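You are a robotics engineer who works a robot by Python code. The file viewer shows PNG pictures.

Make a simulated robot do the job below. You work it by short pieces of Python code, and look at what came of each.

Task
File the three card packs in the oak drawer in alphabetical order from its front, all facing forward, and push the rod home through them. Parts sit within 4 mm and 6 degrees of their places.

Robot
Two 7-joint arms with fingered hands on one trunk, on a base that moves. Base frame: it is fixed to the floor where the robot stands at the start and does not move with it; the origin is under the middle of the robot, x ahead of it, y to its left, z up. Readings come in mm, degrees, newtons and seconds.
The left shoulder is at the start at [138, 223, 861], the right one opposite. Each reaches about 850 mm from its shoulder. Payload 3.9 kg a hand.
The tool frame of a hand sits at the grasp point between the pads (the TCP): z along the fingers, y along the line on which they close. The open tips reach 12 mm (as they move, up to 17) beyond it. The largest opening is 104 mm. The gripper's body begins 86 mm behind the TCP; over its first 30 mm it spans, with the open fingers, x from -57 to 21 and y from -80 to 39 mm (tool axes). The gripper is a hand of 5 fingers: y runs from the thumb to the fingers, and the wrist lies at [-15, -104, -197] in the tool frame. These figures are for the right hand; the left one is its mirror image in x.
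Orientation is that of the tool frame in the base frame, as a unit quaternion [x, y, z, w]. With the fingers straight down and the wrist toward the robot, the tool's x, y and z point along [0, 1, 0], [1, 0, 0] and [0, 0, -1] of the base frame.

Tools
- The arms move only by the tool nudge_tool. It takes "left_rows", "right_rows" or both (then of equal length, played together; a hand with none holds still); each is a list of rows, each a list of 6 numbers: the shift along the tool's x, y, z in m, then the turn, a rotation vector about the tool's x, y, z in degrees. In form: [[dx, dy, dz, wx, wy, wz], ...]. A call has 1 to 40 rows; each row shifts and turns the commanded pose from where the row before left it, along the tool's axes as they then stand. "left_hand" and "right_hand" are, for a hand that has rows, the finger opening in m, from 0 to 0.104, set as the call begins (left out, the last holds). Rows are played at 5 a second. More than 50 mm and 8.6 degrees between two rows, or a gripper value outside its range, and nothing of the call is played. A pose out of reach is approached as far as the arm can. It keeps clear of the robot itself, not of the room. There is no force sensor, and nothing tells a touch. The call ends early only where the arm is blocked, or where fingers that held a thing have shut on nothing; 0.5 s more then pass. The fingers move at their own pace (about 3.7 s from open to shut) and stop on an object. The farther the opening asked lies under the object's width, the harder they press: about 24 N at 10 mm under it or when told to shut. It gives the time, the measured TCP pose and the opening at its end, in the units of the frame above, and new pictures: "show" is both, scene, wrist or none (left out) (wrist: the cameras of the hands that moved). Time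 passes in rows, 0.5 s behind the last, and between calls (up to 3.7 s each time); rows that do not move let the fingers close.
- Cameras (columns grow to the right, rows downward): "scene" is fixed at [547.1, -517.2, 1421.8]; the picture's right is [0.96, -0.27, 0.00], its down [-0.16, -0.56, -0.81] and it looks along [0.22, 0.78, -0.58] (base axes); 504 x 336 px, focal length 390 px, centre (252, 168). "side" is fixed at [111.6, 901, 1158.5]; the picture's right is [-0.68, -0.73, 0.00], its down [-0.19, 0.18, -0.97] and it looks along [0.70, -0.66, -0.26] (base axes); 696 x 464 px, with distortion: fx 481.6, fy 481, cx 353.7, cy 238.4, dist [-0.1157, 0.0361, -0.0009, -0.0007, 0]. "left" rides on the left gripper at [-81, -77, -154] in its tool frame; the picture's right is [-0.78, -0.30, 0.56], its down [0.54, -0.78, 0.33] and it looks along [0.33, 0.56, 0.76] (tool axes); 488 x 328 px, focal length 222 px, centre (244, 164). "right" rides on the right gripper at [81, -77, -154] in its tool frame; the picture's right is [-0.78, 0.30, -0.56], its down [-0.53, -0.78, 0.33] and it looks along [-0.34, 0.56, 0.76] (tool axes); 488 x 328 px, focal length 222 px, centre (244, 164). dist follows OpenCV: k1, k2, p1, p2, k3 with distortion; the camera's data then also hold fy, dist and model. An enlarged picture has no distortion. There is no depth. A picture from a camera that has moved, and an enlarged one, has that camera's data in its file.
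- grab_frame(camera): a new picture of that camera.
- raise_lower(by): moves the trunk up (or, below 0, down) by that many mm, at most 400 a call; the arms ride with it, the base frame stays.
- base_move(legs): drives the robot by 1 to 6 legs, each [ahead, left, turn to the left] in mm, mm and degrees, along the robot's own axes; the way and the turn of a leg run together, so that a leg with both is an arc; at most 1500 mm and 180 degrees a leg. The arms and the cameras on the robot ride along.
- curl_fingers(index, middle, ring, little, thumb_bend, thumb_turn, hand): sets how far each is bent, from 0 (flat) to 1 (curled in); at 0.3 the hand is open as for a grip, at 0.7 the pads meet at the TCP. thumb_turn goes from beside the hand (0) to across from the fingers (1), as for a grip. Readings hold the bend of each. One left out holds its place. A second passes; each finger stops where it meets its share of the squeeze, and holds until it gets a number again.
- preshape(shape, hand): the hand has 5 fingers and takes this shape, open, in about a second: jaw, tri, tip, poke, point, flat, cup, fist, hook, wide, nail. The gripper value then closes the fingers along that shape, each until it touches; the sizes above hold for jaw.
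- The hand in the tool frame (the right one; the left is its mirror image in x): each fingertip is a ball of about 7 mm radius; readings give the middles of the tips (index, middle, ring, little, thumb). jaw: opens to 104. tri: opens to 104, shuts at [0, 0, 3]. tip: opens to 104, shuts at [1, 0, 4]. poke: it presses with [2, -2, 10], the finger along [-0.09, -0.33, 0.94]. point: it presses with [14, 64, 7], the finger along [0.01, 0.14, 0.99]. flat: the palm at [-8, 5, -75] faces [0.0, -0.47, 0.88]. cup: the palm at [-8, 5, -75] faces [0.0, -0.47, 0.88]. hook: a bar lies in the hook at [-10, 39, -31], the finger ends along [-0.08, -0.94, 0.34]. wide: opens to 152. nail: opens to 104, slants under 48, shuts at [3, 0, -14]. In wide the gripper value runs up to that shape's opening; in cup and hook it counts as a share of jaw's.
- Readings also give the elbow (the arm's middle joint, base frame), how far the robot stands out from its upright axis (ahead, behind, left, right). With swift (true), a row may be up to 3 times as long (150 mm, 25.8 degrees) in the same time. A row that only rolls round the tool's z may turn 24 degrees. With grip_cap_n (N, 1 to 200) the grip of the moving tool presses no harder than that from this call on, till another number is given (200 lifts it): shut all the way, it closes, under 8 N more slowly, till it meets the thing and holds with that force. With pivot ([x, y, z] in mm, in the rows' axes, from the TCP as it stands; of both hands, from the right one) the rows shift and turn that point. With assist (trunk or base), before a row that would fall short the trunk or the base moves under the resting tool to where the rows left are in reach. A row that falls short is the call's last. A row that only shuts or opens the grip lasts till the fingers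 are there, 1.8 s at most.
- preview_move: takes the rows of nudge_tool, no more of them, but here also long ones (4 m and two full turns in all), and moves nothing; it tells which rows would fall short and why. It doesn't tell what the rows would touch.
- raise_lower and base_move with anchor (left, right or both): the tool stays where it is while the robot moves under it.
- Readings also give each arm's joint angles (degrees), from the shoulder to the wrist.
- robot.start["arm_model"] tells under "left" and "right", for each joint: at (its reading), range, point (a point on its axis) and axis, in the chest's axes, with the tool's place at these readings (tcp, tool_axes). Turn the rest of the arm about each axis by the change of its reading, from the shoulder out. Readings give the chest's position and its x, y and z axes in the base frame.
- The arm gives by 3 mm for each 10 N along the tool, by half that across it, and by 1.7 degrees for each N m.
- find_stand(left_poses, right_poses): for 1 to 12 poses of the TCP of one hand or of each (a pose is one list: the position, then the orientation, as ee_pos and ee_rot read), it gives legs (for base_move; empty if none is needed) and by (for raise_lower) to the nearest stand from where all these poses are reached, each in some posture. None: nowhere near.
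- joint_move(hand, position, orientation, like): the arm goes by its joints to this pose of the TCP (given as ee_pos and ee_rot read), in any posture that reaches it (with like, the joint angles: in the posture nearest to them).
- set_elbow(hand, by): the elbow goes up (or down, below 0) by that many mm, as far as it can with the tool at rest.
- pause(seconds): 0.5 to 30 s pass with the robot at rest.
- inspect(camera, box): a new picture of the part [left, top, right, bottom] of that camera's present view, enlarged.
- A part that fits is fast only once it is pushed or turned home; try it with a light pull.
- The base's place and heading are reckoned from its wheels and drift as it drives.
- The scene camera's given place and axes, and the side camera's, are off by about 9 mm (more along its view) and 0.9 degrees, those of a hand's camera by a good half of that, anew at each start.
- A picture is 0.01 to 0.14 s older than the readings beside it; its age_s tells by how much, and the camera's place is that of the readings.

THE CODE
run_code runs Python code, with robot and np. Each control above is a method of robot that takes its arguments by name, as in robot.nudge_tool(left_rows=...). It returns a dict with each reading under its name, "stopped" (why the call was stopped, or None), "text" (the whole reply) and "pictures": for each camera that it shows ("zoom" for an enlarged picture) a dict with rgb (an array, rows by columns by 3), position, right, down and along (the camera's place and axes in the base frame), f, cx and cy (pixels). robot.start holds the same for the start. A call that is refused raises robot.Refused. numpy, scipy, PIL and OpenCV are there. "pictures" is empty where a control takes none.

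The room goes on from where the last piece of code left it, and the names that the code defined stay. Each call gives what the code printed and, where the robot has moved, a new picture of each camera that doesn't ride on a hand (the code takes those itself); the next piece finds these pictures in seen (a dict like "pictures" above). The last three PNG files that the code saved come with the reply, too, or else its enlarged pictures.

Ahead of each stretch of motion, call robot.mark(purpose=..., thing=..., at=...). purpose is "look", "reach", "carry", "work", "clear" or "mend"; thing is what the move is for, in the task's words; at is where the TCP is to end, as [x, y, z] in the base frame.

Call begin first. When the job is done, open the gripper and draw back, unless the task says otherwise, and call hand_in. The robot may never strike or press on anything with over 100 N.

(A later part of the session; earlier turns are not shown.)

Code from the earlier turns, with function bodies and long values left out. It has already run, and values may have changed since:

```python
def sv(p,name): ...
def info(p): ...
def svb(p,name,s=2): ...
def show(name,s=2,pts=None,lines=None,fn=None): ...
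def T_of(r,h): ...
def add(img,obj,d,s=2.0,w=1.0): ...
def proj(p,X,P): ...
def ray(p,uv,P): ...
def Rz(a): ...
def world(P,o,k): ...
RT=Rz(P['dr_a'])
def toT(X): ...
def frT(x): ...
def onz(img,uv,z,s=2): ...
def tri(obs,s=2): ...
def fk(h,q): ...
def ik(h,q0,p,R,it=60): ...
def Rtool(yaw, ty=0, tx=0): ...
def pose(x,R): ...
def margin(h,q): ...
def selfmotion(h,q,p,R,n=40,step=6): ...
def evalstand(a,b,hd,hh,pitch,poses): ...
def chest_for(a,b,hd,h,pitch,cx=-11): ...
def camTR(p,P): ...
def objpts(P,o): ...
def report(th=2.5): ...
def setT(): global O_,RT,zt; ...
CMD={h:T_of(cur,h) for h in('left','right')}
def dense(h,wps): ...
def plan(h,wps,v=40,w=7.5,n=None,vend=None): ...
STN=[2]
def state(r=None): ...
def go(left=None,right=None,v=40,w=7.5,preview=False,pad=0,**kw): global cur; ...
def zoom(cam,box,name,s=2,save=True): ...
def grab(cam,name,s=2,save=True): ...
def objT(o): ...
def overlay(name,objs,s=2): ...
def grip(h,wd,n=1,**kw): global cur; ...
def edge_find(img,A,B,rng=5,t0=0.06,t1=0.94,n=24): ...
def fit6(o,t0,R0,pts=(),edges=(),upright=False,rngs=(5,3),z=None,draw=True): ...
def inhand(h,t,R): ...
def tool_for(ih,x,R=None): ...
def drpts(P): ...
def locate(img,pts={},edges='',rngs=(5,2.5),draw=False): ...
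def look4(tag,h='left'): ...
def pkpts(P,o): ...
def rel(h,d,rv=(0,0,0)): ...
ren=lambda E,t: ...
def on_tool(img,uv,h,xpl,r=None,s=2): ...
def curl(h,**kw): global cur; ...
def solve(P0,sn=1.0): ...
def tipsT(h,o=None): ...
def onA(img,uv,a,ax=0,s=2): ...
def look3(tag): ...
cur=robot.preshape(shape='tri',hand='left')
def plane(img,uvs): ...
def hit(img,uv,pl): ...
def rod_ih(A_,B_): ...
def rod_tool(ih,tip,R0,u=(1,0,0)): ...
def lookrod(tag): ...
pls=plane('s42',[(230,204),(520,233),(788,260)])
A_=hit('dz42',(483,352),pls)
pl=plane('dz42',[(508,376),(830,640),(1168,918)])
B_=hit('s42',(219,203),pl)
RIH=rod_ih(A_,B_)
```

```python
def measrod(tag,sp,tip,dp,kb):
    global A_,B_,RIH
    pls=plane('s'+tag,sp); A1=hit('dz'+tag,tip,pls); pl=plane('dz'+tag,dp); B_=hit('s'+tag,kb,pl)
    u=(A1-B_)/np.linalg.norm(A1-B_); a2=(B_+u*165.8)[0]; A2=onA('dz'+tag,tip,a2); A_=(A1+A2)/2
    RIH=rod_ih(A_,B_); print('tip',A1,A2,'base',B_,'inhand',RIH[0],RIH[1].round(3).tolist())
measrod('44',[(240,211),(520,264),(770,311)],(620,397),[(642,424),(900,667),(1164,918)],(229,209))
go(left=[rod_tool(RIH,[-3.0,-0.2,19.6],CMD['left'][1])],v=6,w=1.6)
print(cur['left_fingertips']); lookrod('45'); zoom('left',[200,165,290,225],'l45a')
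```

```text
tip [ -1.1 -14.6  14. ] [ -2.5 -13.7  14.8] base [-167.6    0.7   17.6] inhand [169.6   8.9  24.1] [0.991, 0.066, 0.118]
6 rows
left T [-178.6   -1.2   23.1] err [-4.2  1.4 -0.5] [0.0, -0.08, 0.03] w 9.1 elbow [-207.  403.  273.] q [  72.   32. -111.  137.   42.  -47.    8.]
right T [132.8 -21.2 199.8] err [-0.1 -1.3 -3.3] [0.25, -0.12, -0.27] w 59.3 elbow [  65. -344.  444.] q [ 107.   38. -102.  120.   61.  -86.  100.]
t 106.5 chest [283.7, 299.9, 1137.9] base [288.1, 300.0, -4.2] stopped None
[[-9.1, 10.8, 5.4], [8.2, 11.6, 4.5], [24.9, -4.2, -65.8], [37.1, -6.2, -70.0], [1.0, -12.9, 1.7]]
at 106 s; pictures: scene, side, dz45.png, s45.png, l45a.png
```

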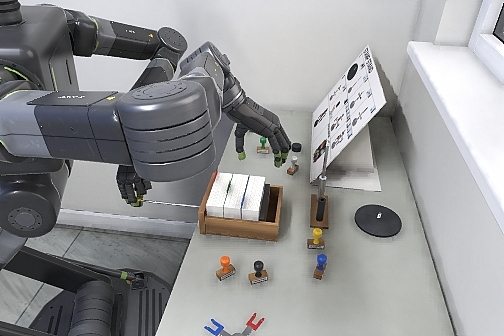

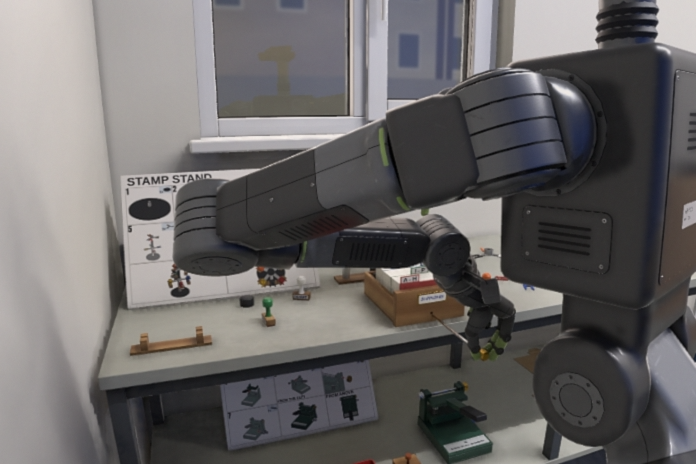

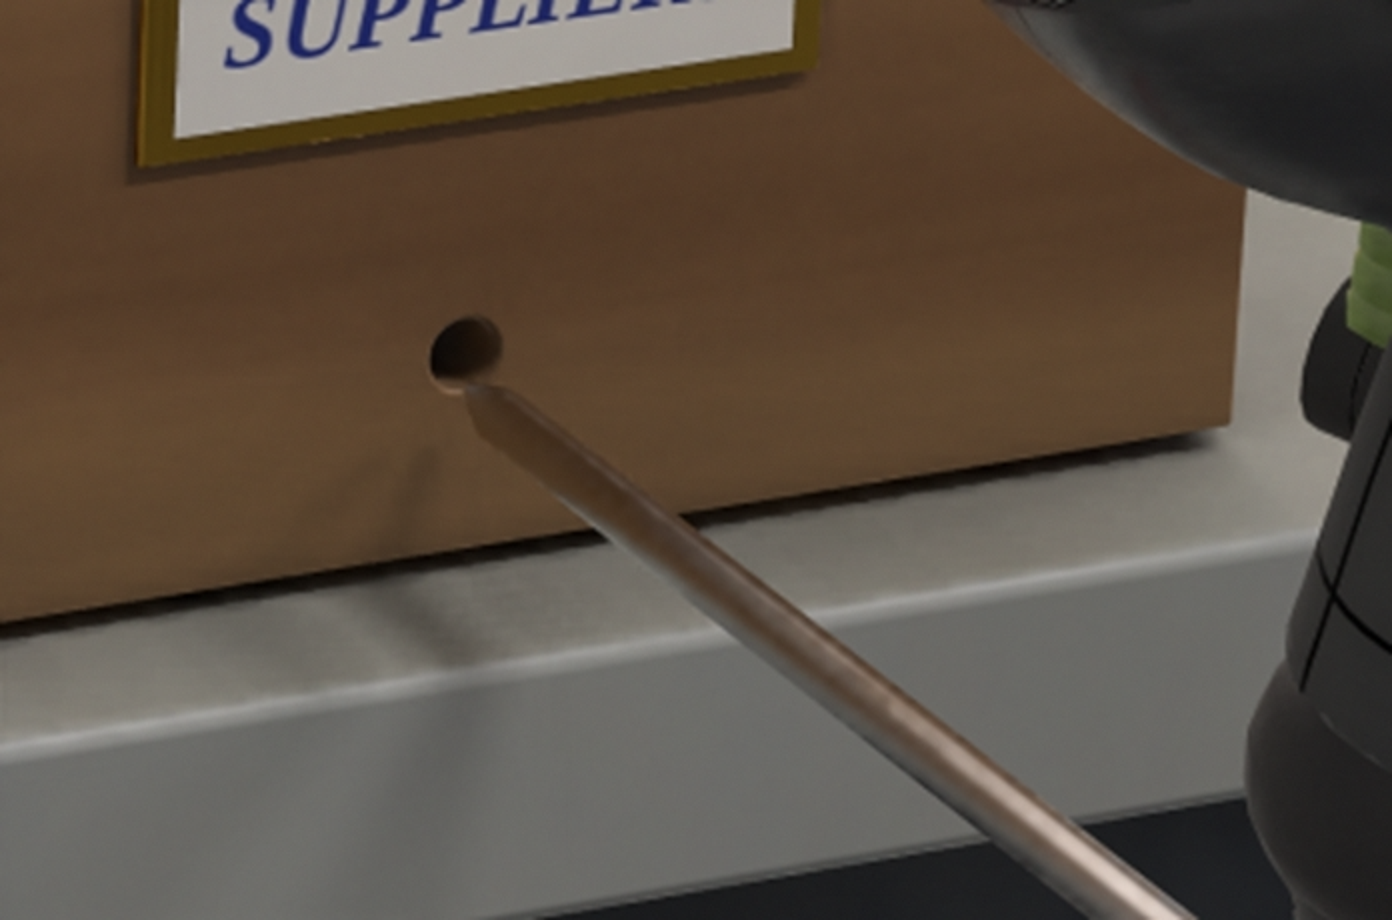

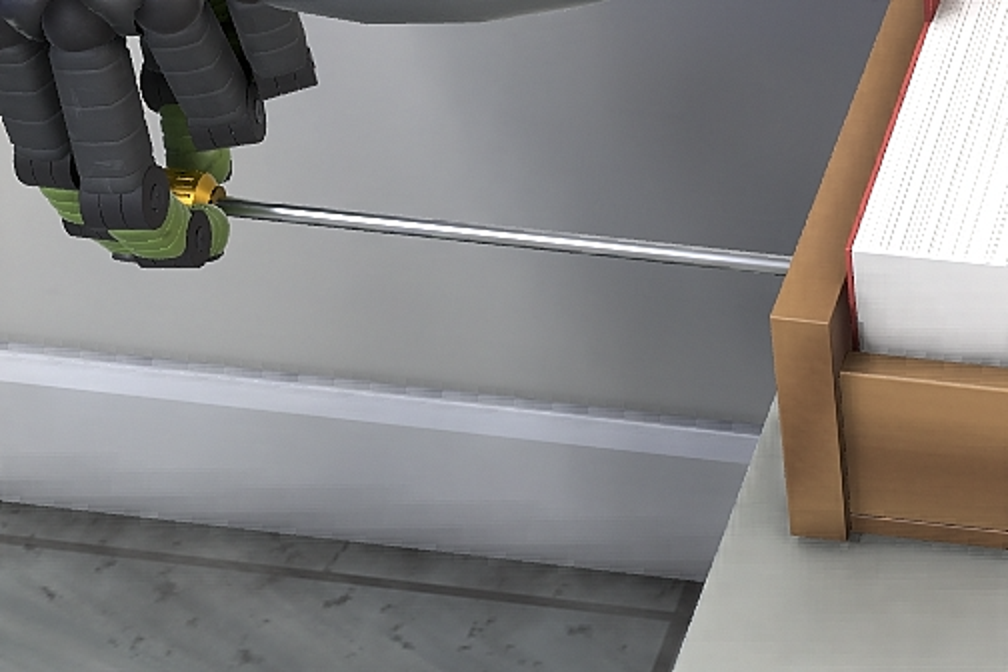

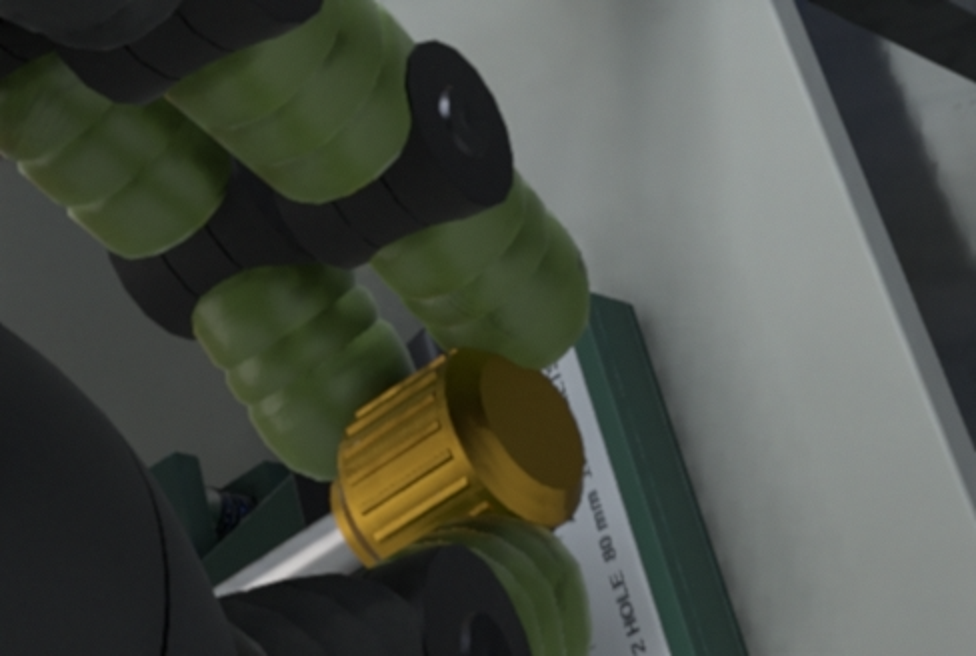

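```python
measrod('45',[(232,208),(520,237),(787,265)],(468,389),[(492,410),(820,660),(1154,918)],(219,206))
```

```text
tip [-3.   1.2 18. ] [-3.1  1.2 18. ] base [-168.9   -1.8   20.5] inhand [169.4   7.5  25.8] [0.99, 0.048, 0.133]
at 106 s; pictures: none, as the robot has not moved
```

```python
robot.mark(purpose='work',thing='rod',at=[float(v) for v in frT([-30,0,23])])
def steps(h,ds,**kw):
    global cur
    p,R=CMD[h]; rows=[[float(x) for x in np.r_[R.T@RT@np.array(d,float)/1000,0,0,0]] for d in ds]
    cur=robot.nudge_tool(**{h+'_rows':rows},**kw); STN[0]+=1; CMD[h]=(p+RT@np.sum(ds,axis=0),R); state(); print(cur[h+'_fingertips'])
    if cur['stopped']: print(cur['text'])
steps('left',[[0.8,-1.3,2.0],[3.4,0,0]])
lookrod('46')
```

```text
left T [-172.5   -2.3   24.7] err [-2.2  1.6 -0.9] [0.01, -0.08, -0.08] w 9.1 elbow [-203.  402.  277.] q [  74.   31. -112.  137.   43.  -46.    8.]
right T [132.8 -21.2 199.7] err [-0.1 -1.3 -3.4] [0.25, -0.12, -0.27] w 59.3 elbow [  65. -344.  444.] q [ 107.   38. -102.  120.   61.  -86.  100.]
t 107.3 chest [283.8, 299.9, 1138.0] base [288.1, 300.0, -4.2] stopped None
[[-9.1, 10.8, 5.4], [8.2, 11.6, 4.5], [24.9, -4.2, -65.8], [37.1, -6.2, -70.0], [1.0, -12.9, 1.7]]
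at 107 s; pictures: scene, side, dz46.png, s46.png
```

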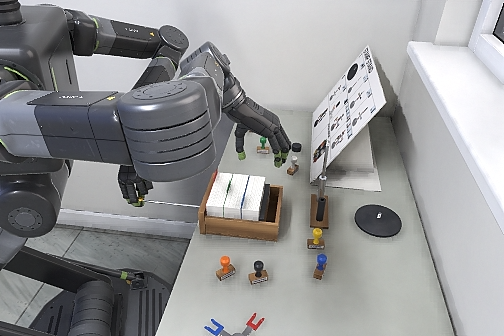

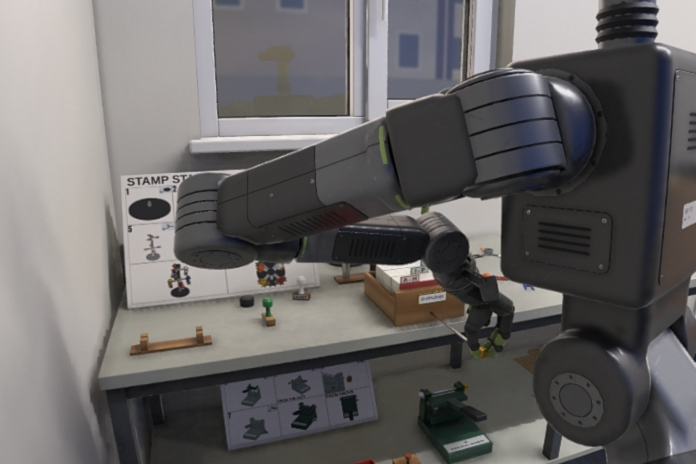

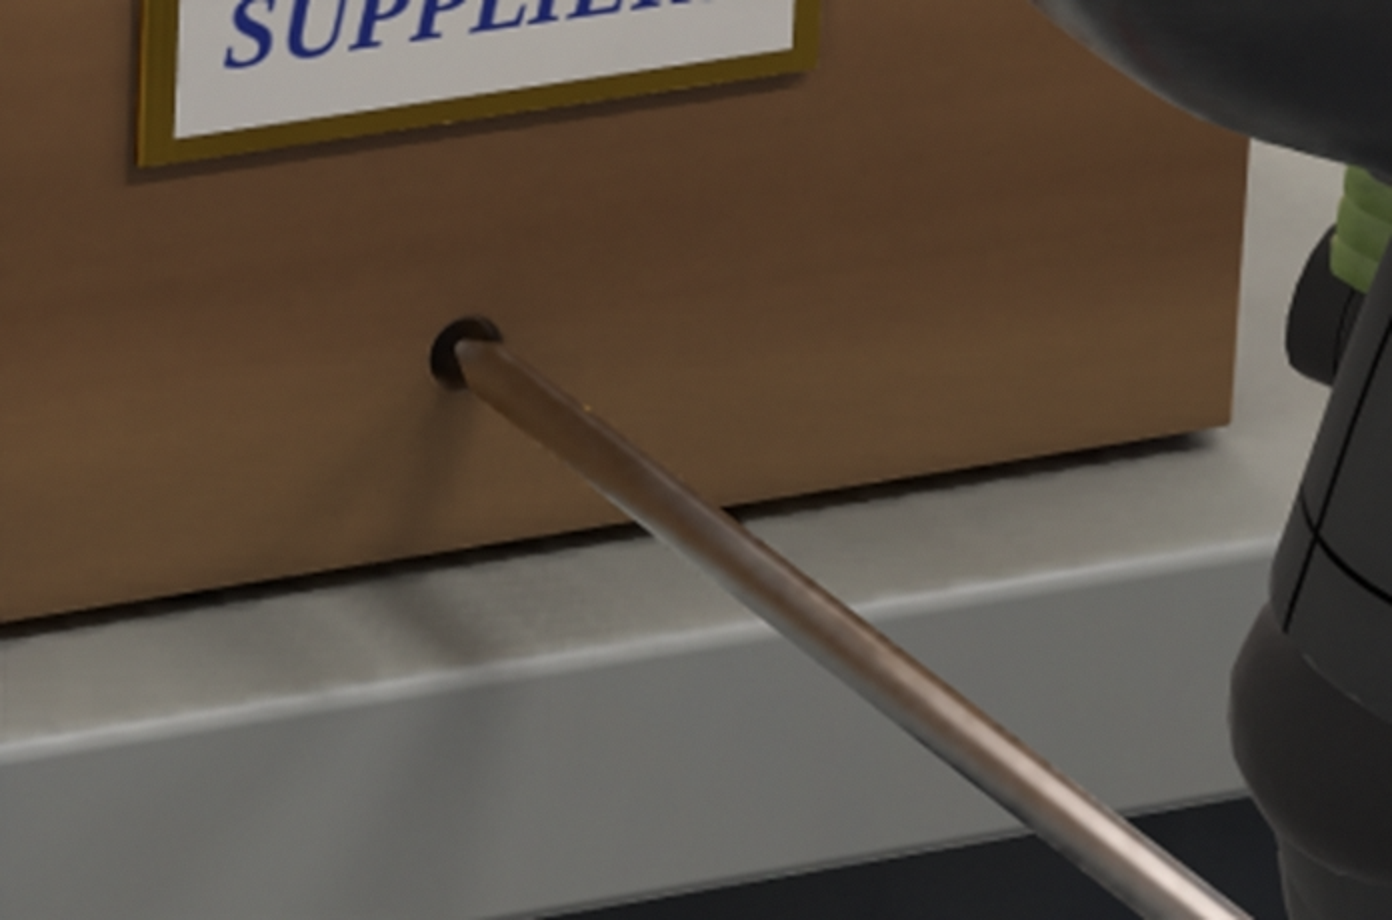

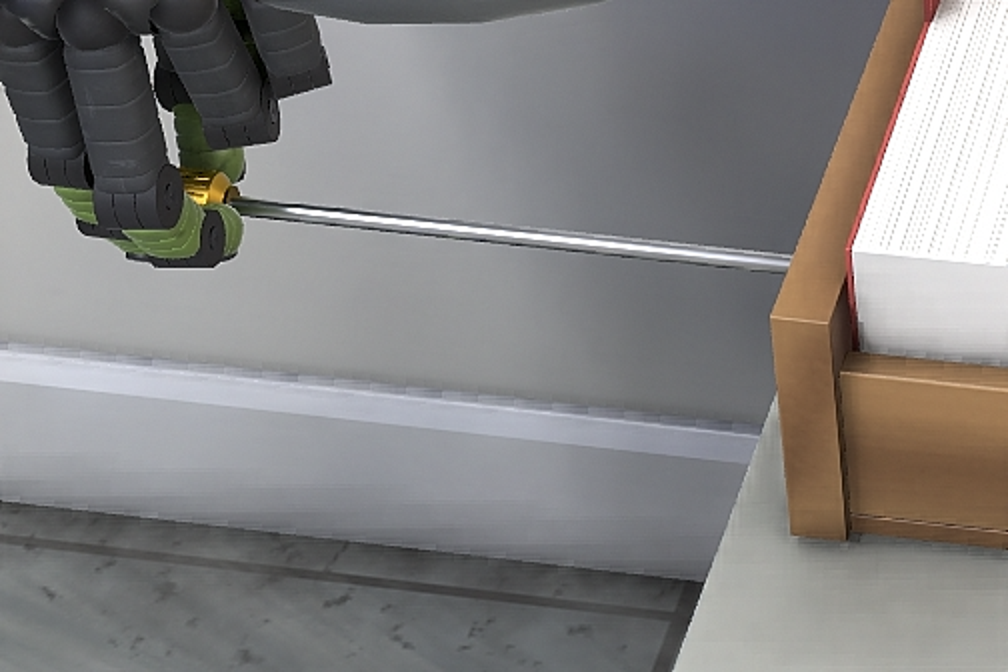

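```python
measrod('46',[(244,207),(520,236),(788,263)],(459,343),[(484,366),(830,626),(1226,918)],(232,206))
R0_=CMD['left'][1]
go(left=[rel('left',[8,0.1,-0.1]),rod_tool(RIH,[32,-0.1,19.8],R0_)],v=7)
print(cur['left_fingertips']); lookrod('47')
```

```text
tip [ 1.7 -0.4 19.9] [ 1.6 -0.4 20. ] base [-164.1   -4.1   23.1] inhand [169.9   7.8  25.8] [0.99, 0.044, 0.137]
7 rows
left T [-142.2    2.5   20.6] err [-2.2  2.3 -1.6] [0.31, -0.0, 0.16] w 10.1 elbow [-190.  399.  292.] q [  77.   31. -112.  132.   48.  -42.    3.]
right T [132.9 -21.1 199.7] err [-0.1 -1.2 -3.4] [0.25, -0.12, -0.27] w 59.3 elbow [  65. -344.  444.] q [ 107.   38. -102.  120.   61.  -86.  100.]
t 109.0 chest [283.9, 299.8, 1138.0] base [288.1, 300.0, -4.2] stopped None
[[-8.0, 12.3, 4.8], [8.2, 11.6, 4.5], [24.9, -4.2, -65.8], [37.1, -6.2, -70.0], [1.0, -12.9, 1.7]]
at 109 s; pictures: scene, side, dz47.png, s47.png
```

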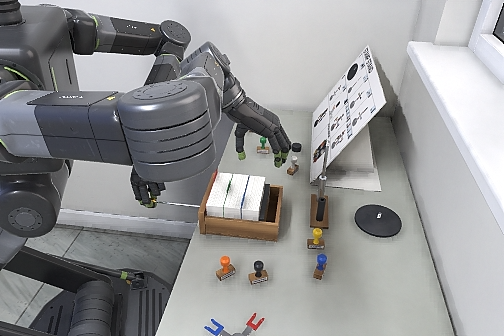

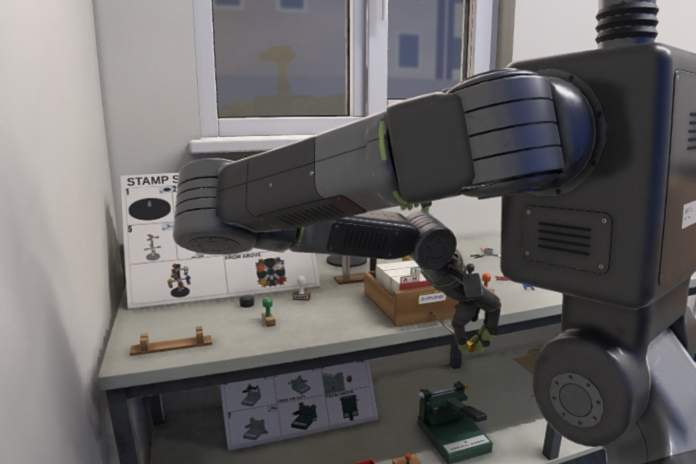

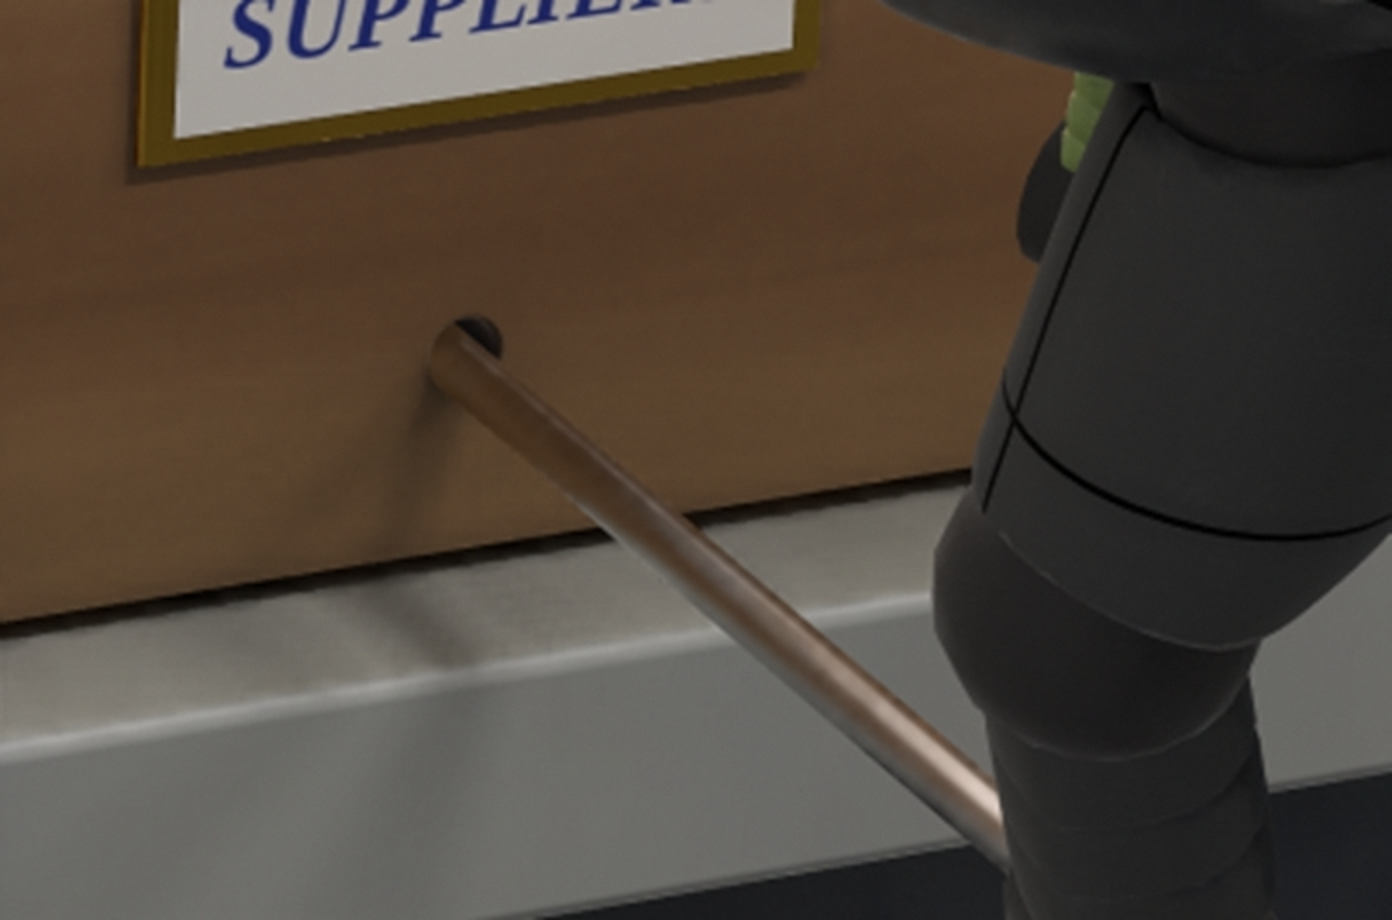

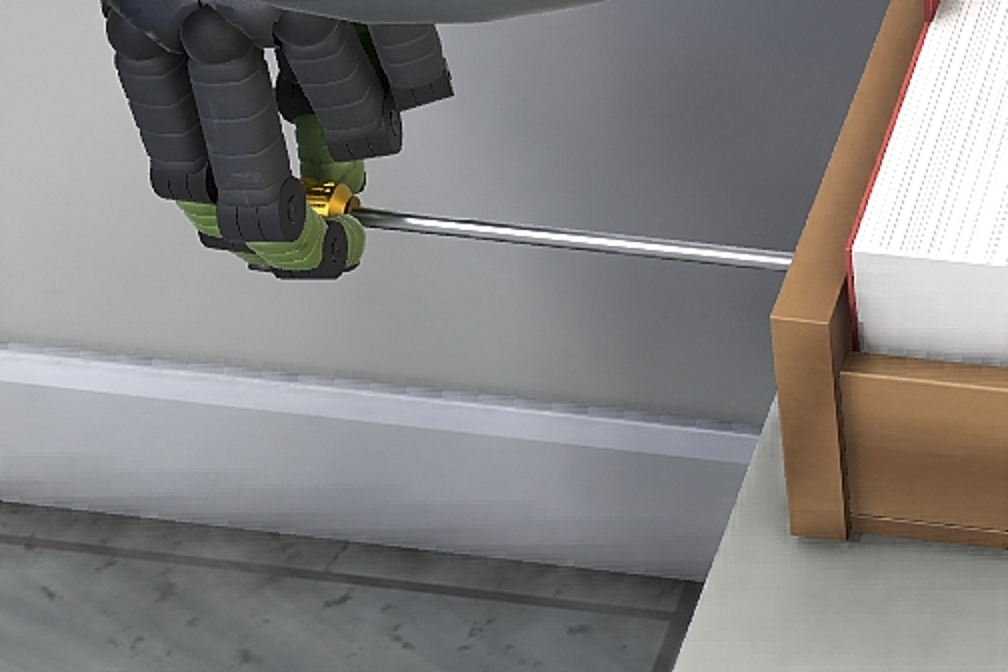

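```python
pl=plane('dz47',[(455,357),(740,600),(1000,828)]); B_=hit('s47',(353,215),pl); print(B_)
db=float(np.clip(-0.1-B_[1],-2,2)); dz=float(np.clip(19.8-B_[2],-2,2))
go(left=[rel('left',[15,db,dz]),rel('left',[45,db,dz])],v=8)
e=toT(cur['left_ee_pos'])-toT(CMD['left'][0])
if e[0]>-5:
    go(left=[rel('left',[47,0,0])],v=8)
print(cur['left_fingertips']); zoom('side',[380,260,496,337],'d48'); zoom('scene',[160,165,292,253],'s48'); zoom('left',[170,130,350,270],'l48')
```

```text
[-134.8    2.3   18.5]
8 rows
left T [-97.8  -0.4  22.6] err [-2.8  1.4 -0.9] [0.34, -0.11, 0.16] w 9.4 elbow [-172.  387.  312.] q [  82.   27. -112.  124.   58.  -37.   -4.]
right T [132.8 -21.4 199.8] err [-0.2 -1.5 -3.3] [0.25, -0.12, -0.27] w 59.3 elbow [  65. -344.  444.] q [ 107.   38. -102.  120.   61.  -86.  100.]
t 111.0 chest [284.0, 299.7, 1138.0] base [288.1, 300.0, -4.2] stopped None
8 rows
left T [-51.7  -0.5  22. ] err [-3.7  1.3 -1.5] [0.32, -0.01, 0.03] w 9.4 elbow [-152.  373.  330.] q [  86.   24. -113.  115.   71.  -32.  -13.]
right T [132.9 -21.4 199.8] err [-0.1 -1.4 -3.3] [0.25, -0.12, -0.27] w 59.3 elbow [  65. -344.  444.] q [ 108.   38. -102.  120.   61.  -86.  100.]
t 112.9 chest [284.3, 299.6, 1137.8] base [288.1, 300.0, -4.2] stopped None
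[[-8.0, 12.3, 4.8], [9.5, 11.0, 4.7], [24.9, -4.2, -65.8], [37.1, -6.2, -70.0], [0.1, -13.2, 1.9]]
at 113 s; pictures: scene, side, d48.png, s48.png, l48.png
```

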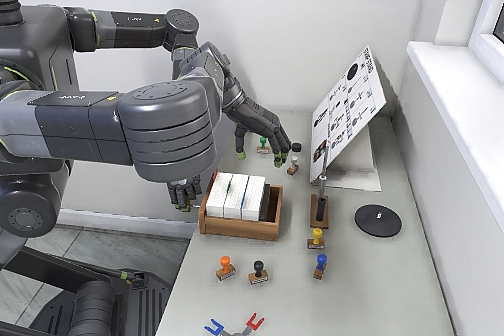

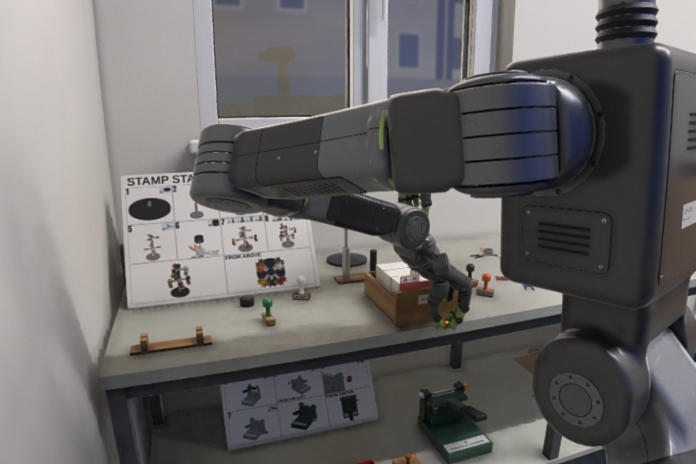

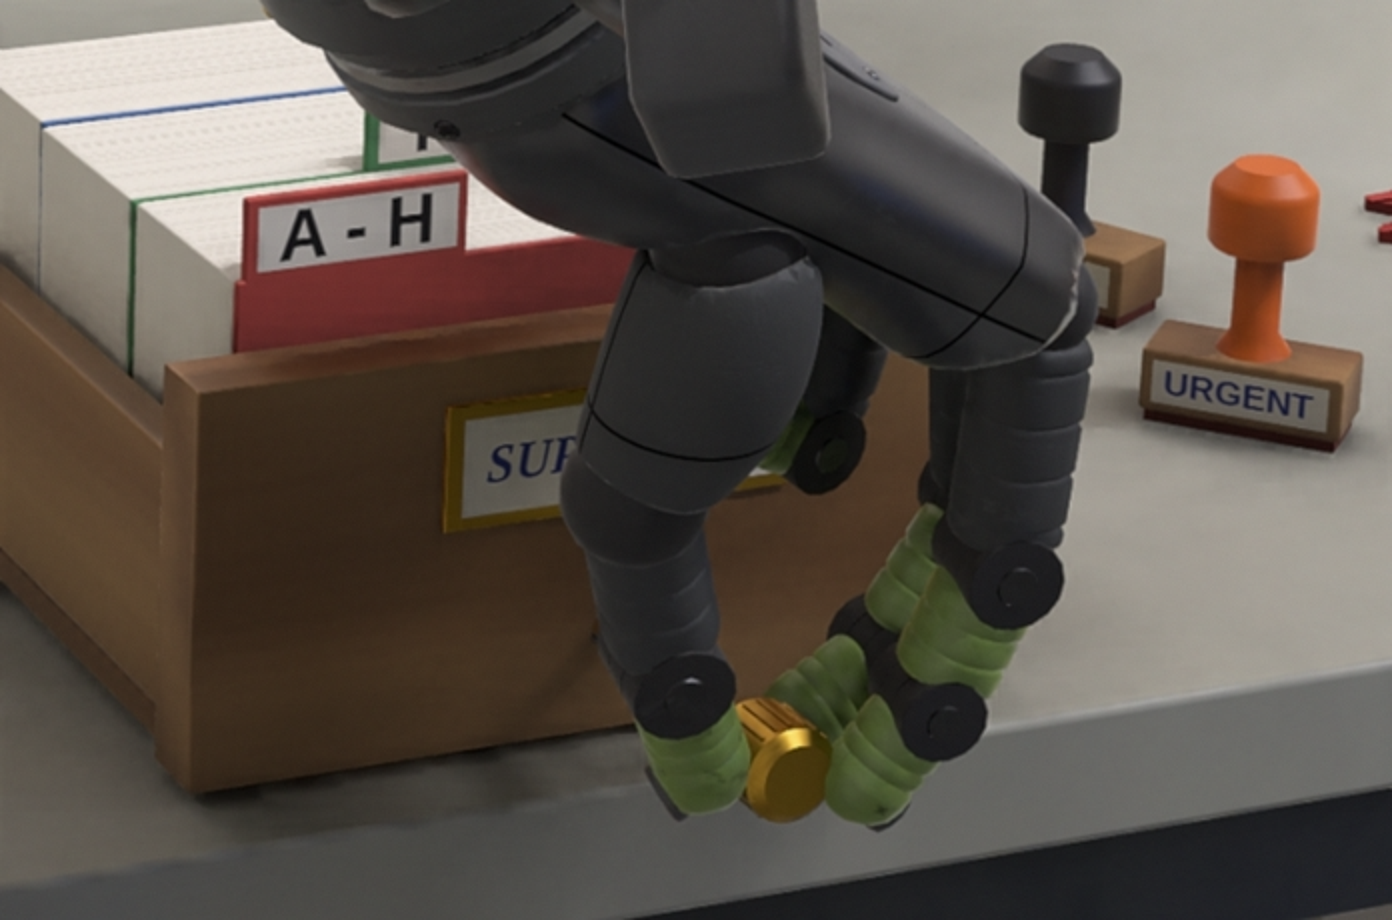

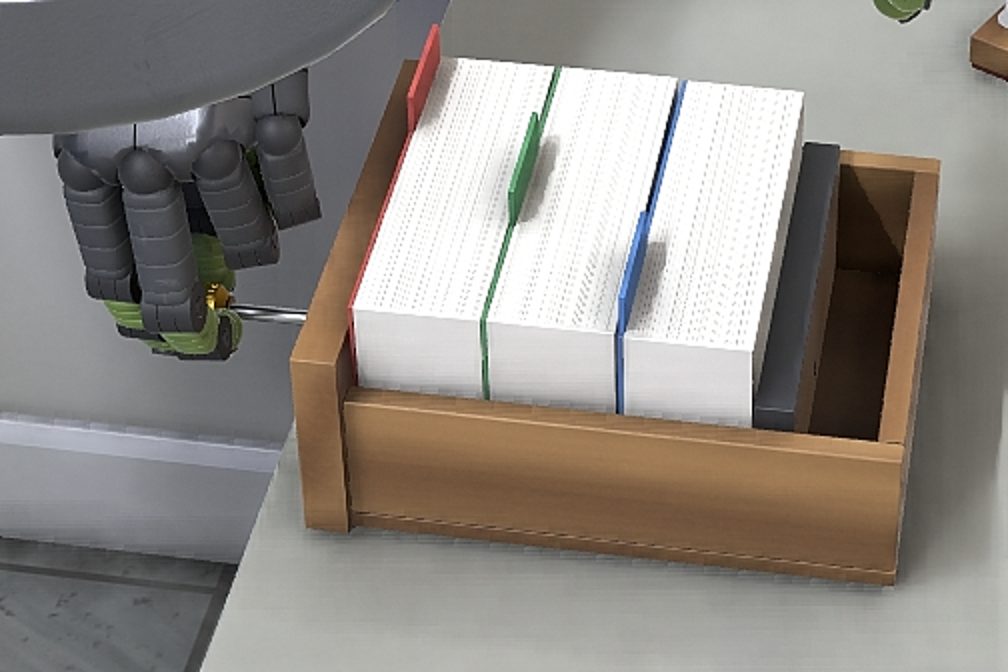

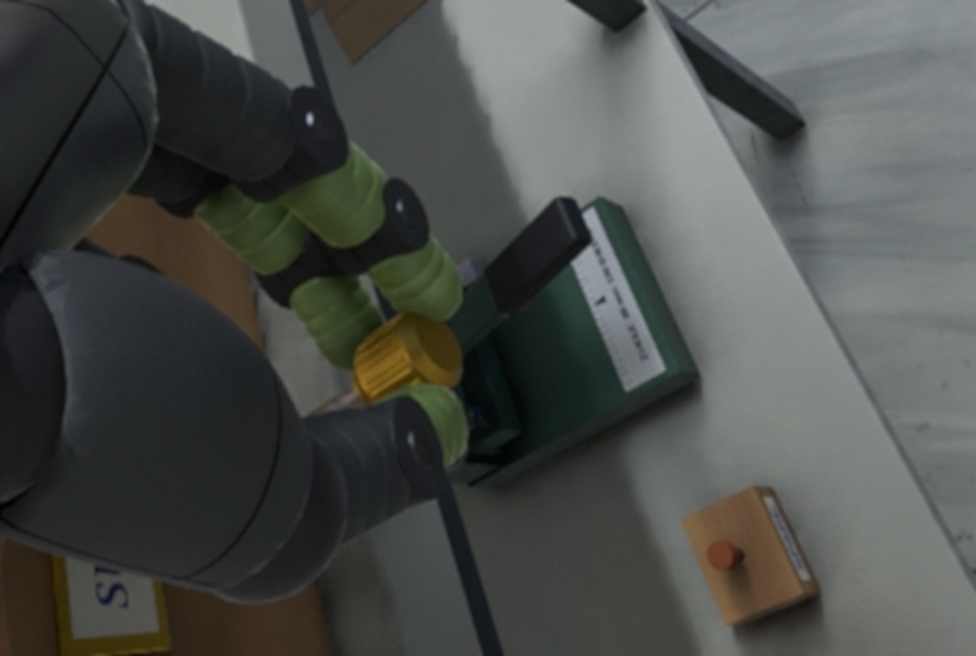

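```python
X,e_=tri([('d48',(795,782)),('l48',(440,349))]); print('knob end',toT(X),e_)
Rp=Rtool(-90,74)
def knob_tool(aend,e=(-2.8,1.5,-1.2)):  # pads' middle 5 mm from the knob's end face
    return frT(np.array([aend+5.0,0,19.6])-np.array(e))-Rp@np.array([0.2,-0.8,3.2]),Rp
tc=np.array(cur['chest position']); Rc=np.array(cur['chest axes']).T
for ae in (toT(X)[0],-17.7):
    p_,R_=knob_tool(ae); q,e1,e2,pts=ik('left',cur['left_joint angles'],(p_-tc)@Rc,Rc.T@R_); print(toT(p_),q,round(e1,1),toT(tc+Rc@pts[3]),'cam',(p_+R_@[-81,-77,-154]-tc)@Rc,'wrist',toT(p_+R_@[15,-104,-197]))
go(left=[knob_tool(toT(X)[0]),knob_tool(-15)],preview=True)
```

```text
knob end [-58.6  -0.6  18.2] [0.7, 0.7]
[-54.   -2.3  21.5] [  42.2   37.1 -106.1  122.5  -55.2  -39.8   12. ] 0.0 [-306.   387.9  166.2] cam [ 200.5   82.  -386.6] wrist [-239.2  101.7   90.2]
[-13.   -2.3  21.5] [  43.4   34.7 -100.8  117.9  -50.2  -34.7   11. ] 0.0 [-292.2  380.5  164.9] cam [ 238.9   68.2 -383.9] wrist [-198.3  101.7   90.2]
12 rows; PREVIEW ONLY: every row is in reach
left fingertips at the last pose, as now bent (base frame): [[622.0, 206.0, 763.0], [626.0, 204.0, 780.0], [575.0, 243.0, 814.0], [575.0, 245.0, 827.0], [632.0, 228.0, 772.0]]
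at 113 s; pictures: scene, side
```

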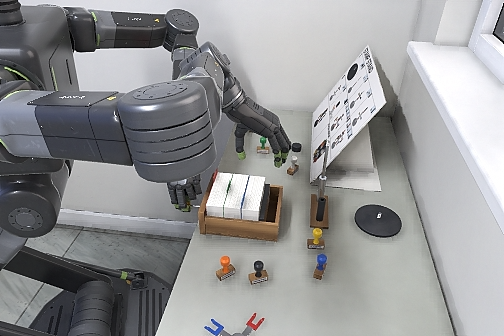

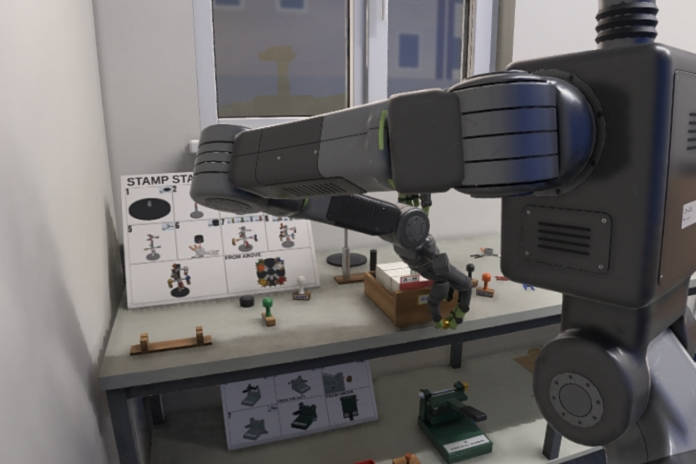

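```python
robot.mark(purpose='reach',thing='rod',at=[float(v) for v in knob_tool(-59.5)[0]])
grip('left',0.028,1,grip_cap_n=200)
go(left=[knob_tool(-59.5)],w=7)
print(tipsT('left')); zoom('side',[380,270,516,360],'d49'); zoom('scene',[150,175,252,243],'s49'); zoom('left',[190,150,310,240],'l49')
```

```text
left T [-51.8  -0.6  22.3] err [-3.8  1.2 -1.2] [0.35, -0.11, 0.05] w 28.7 elbow [-152.  373.  330.] q [  86.   24. -113.  116.   70.  -32.  -13.]
right T [132.8 -21.4 199.8] err [-0.2 -1.5 -3.3] [0.25, -0.12, -0.27] w 59.3 elbow [  65. -344.  444.] q [ 108.   38. -102.  120.   61.  -86.  100.]
t 114.5 chest [284.2, 299.6, 1137.8] base [288.1, 300.0, -4.2] stopped None
[[-9.2, 20.4, 4.2], [9.2, 21.5, 4.5], [25.3, -5.3, -55.0], [36.0, -7.9, -62.8], [0.4, -22.5, 3.4]] [0.59, 0.6, 0.96, 0.97, 0.59, 1.0]
12 rows
left T [-58.8  -1.3  19.8] err [-4.   1.  -1.7] [0.07, -0.19, -0.05] w 28.7 elbow [-335.  389.  154.] q [ 35.  39. -99. 123. -55. -35.   6.]
right T [132.2 -21.3 200.9] err [-0.7 -1.4 -2.2] [0.25, -0.12, -0.27] w 59.3 elbow [  65. -344.  444.] q [ 107.   38. -102.  120.   61.  -86.  100.]
t 117.4 chest [282.4, 301.0, 1138.4] base [288.1, 300.0, -4.2] stopped None
[[ -57.3  -21.6    9.7]
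 [ -52.   -22.8   27.4]
 [-105.8    5.7   59.4]
 [-108.3    6.1   72.2]
 [ -55.4   21.2   19.2]]
at 117 s; pictures: scene, side, d49.png, s49.png, l49.png
```

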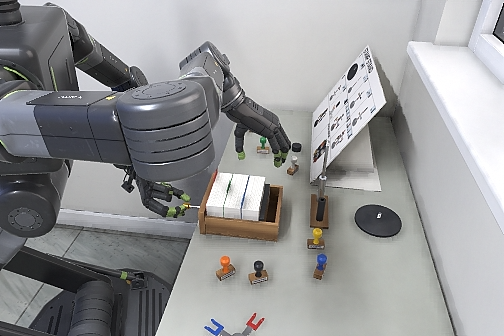

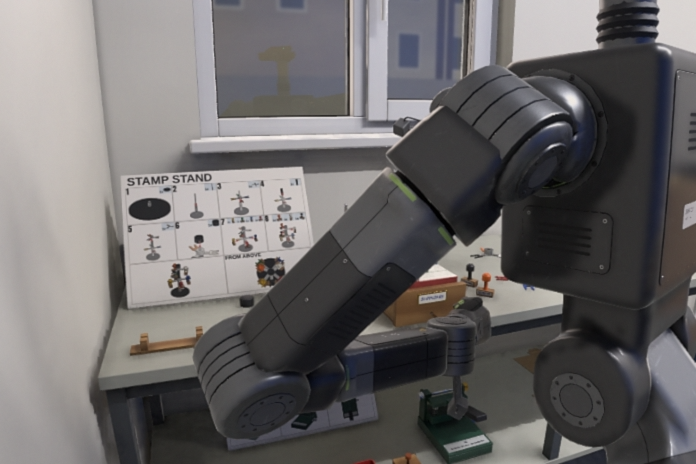

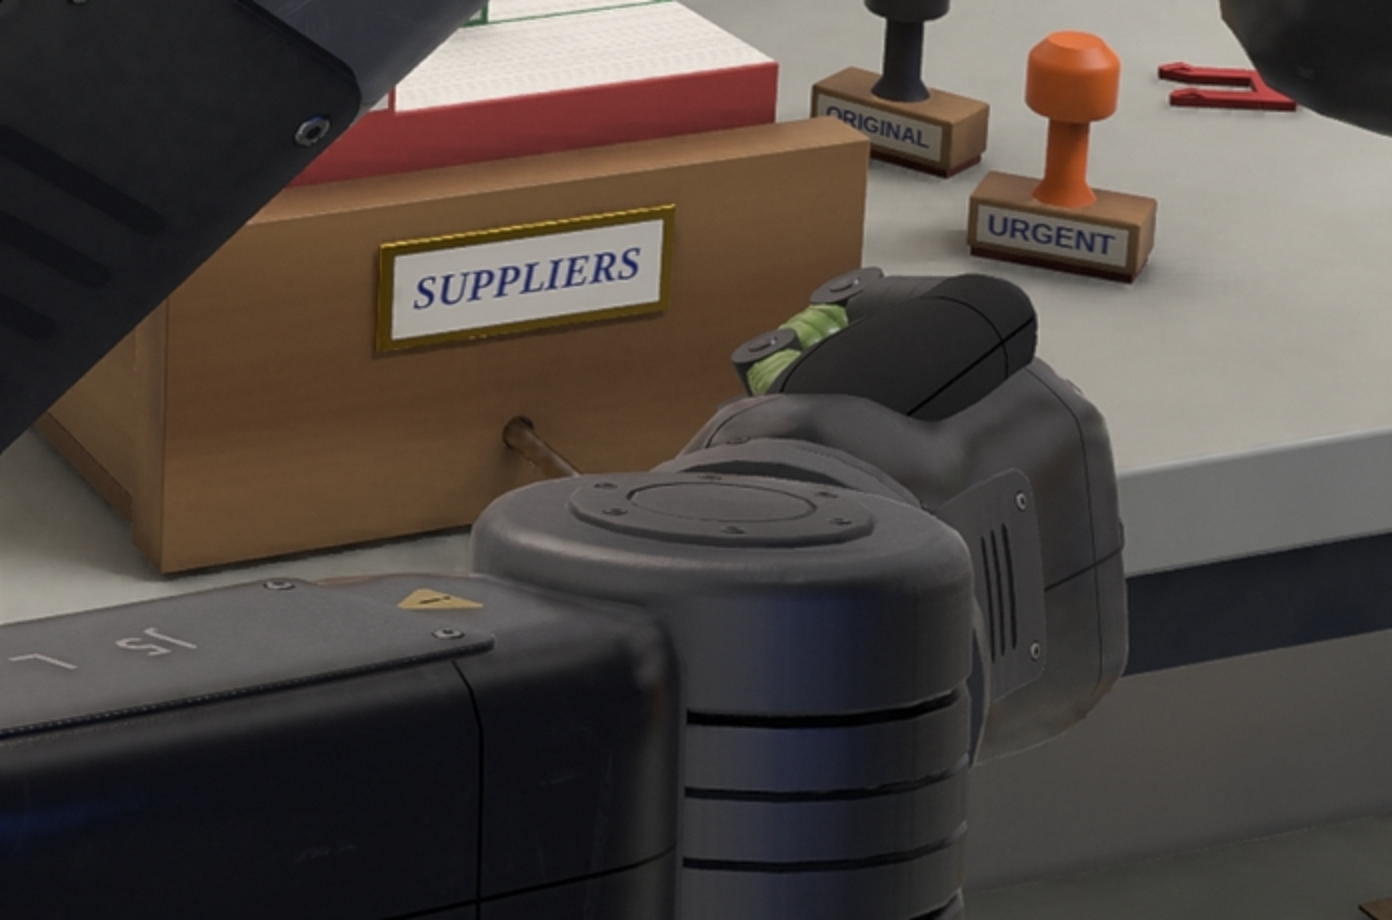

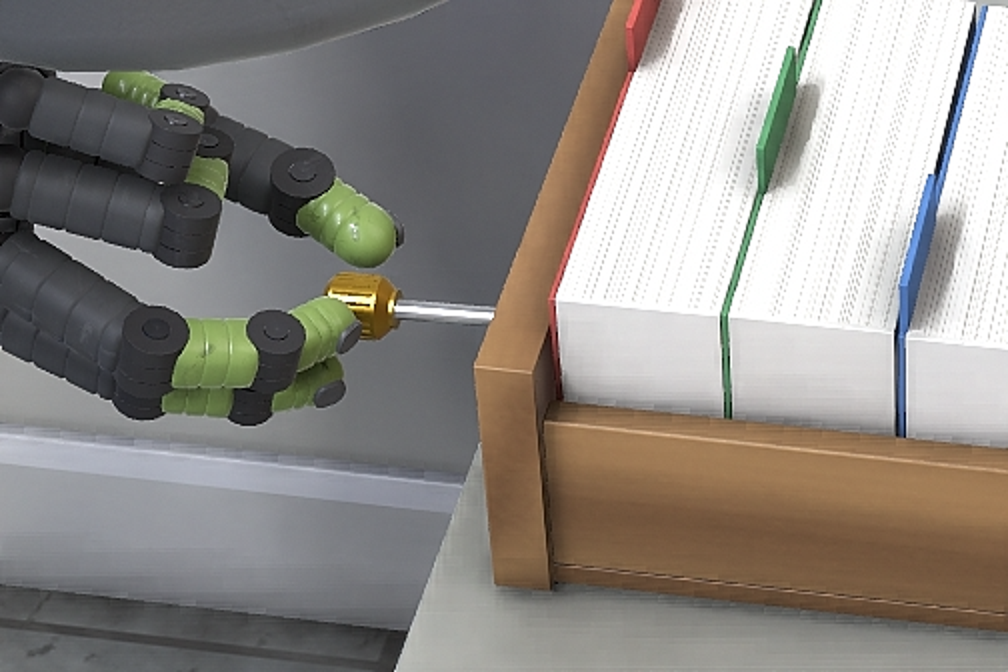

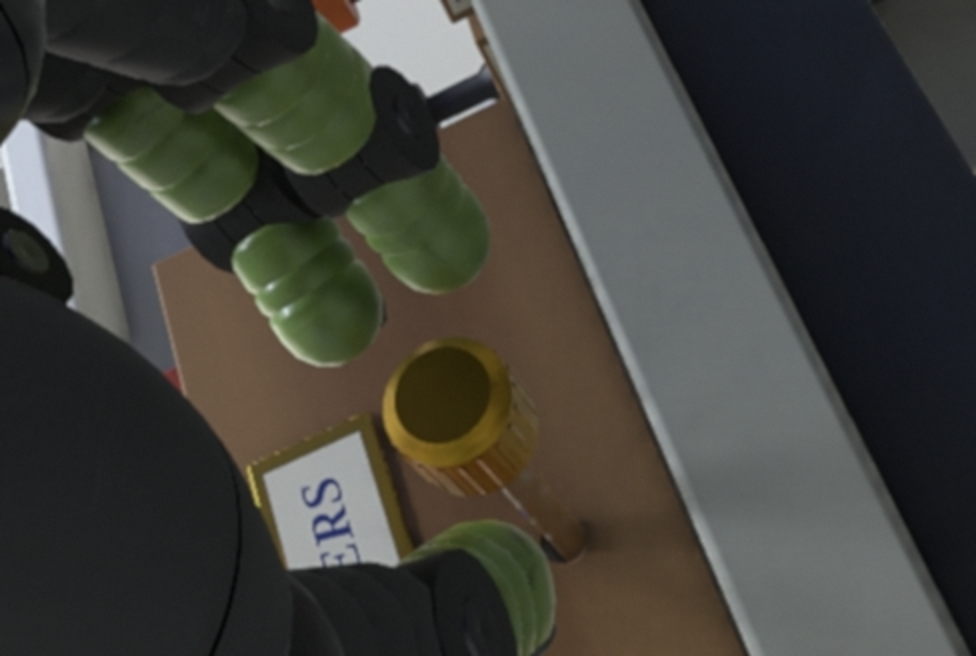

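```python
for n,o in [('knob end',[('s49',(329,302)),('l49',(442,395))]),('middle',[('s49',(327,325)),('l49',(327,311))]),('index',[('s49',(314,378)),('l49',(434,239))]),('thumb',[('s49',(366,238)),('l49',(480,596))])]:
    X,e_=tri(o); print(n,toT(X),e_)
print('knob base',onA('s49',(398,309),0,1),'hole by left cam',onA('l49',(564,540),0))
```

```text
knob end [-61.9  -1.5  17.7] [0.8, 0.8]
middle [-55.  -22.4  29.6] [0.5, 0.5]
index [-59.9 -22.8  12.1] [0.2, 0.2]
thumb [-58.   20.6  21.7] [0.2, 0.2]
knob base [-44.1   0.   17.5] hole by left cam [ 0.  -1.1 19.2]
at 117 s; pictures: none, as the robot has not moved
```

```python
steps('left',[[0.8,0.7,-1.3],[0,0,0],[0,0,0],[0,0,0],[0,0,0]],left_hand=0.001)
robot.mark(purpose='work',thing='rod',at=[float(v) for v in rel('left',[45,0,0])[0]])
zoom('left',[190,150,310,240],'l50')
go(left=[rel('left',[20,0,0])],v=6)
print(tipsT('left')); zoom('scene',[165,170,291,254],'s51'); zoom('left',[190,150,310,240],'l51')
```

```text
left T [-56.4  -0.5  19.8] err [-2.4  1.1 -0.4] [0.06, -0.13, -0.03] w 9.5 elbow [-334.  384.  150.] q [ 35.  39. -99. 123. -54. -35.   7.]
right T [132.3 -21.3 200.8] err [-0.6 -1.4 -2.3] [0.25, -0.12, -0.27] w 59.3 elbow [  65. -344.  444.] q [ 107.   38. -102.  120.   61.  -86.  100.]
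t 119.0 chest [282.5, 300.9, 1138.4] base [288.1, 300.0, -4.2] stopped None
[[-9.6, 11.0, 3.7], [9.2, 7.6, 4.0], [24.7, -6.9, -57.7], [35.8, -7.5, -63.4], [-0.1, -13.6, 2.1]]
6 rows
left T [-39.5   1.8  21.5] err [-5.5  3.4  1.3] [0.16, -0.27, -0.13] w 3.4 elbow [-329.  384.  155.] q [ 37.  38. -98. 121. -52. -34.   7.]
right T [131.5 -21.1 201.2] err [-1.4 -1.2 -1.9] [0.1, -0.16, -0.11] w 59.3 elbow [  65. -344.  444.] q [ 107.   38. -102.  120.   61.  -86.  100.]
t 120.7 chest [283.0, 300.3, 1137.9] base [288.1, 300.0, -4.2] stopped None
[[-38.6  -9.8   9.2]
 [-37.9   3.9  30.5]
 [-96.4   6.1  63.3]
 [-97.7   6.8  76.7]
 [-38.   12.1  21.9]]
at 121 s; pictures: scene, side, l50.png, s51.png, l51.png
```

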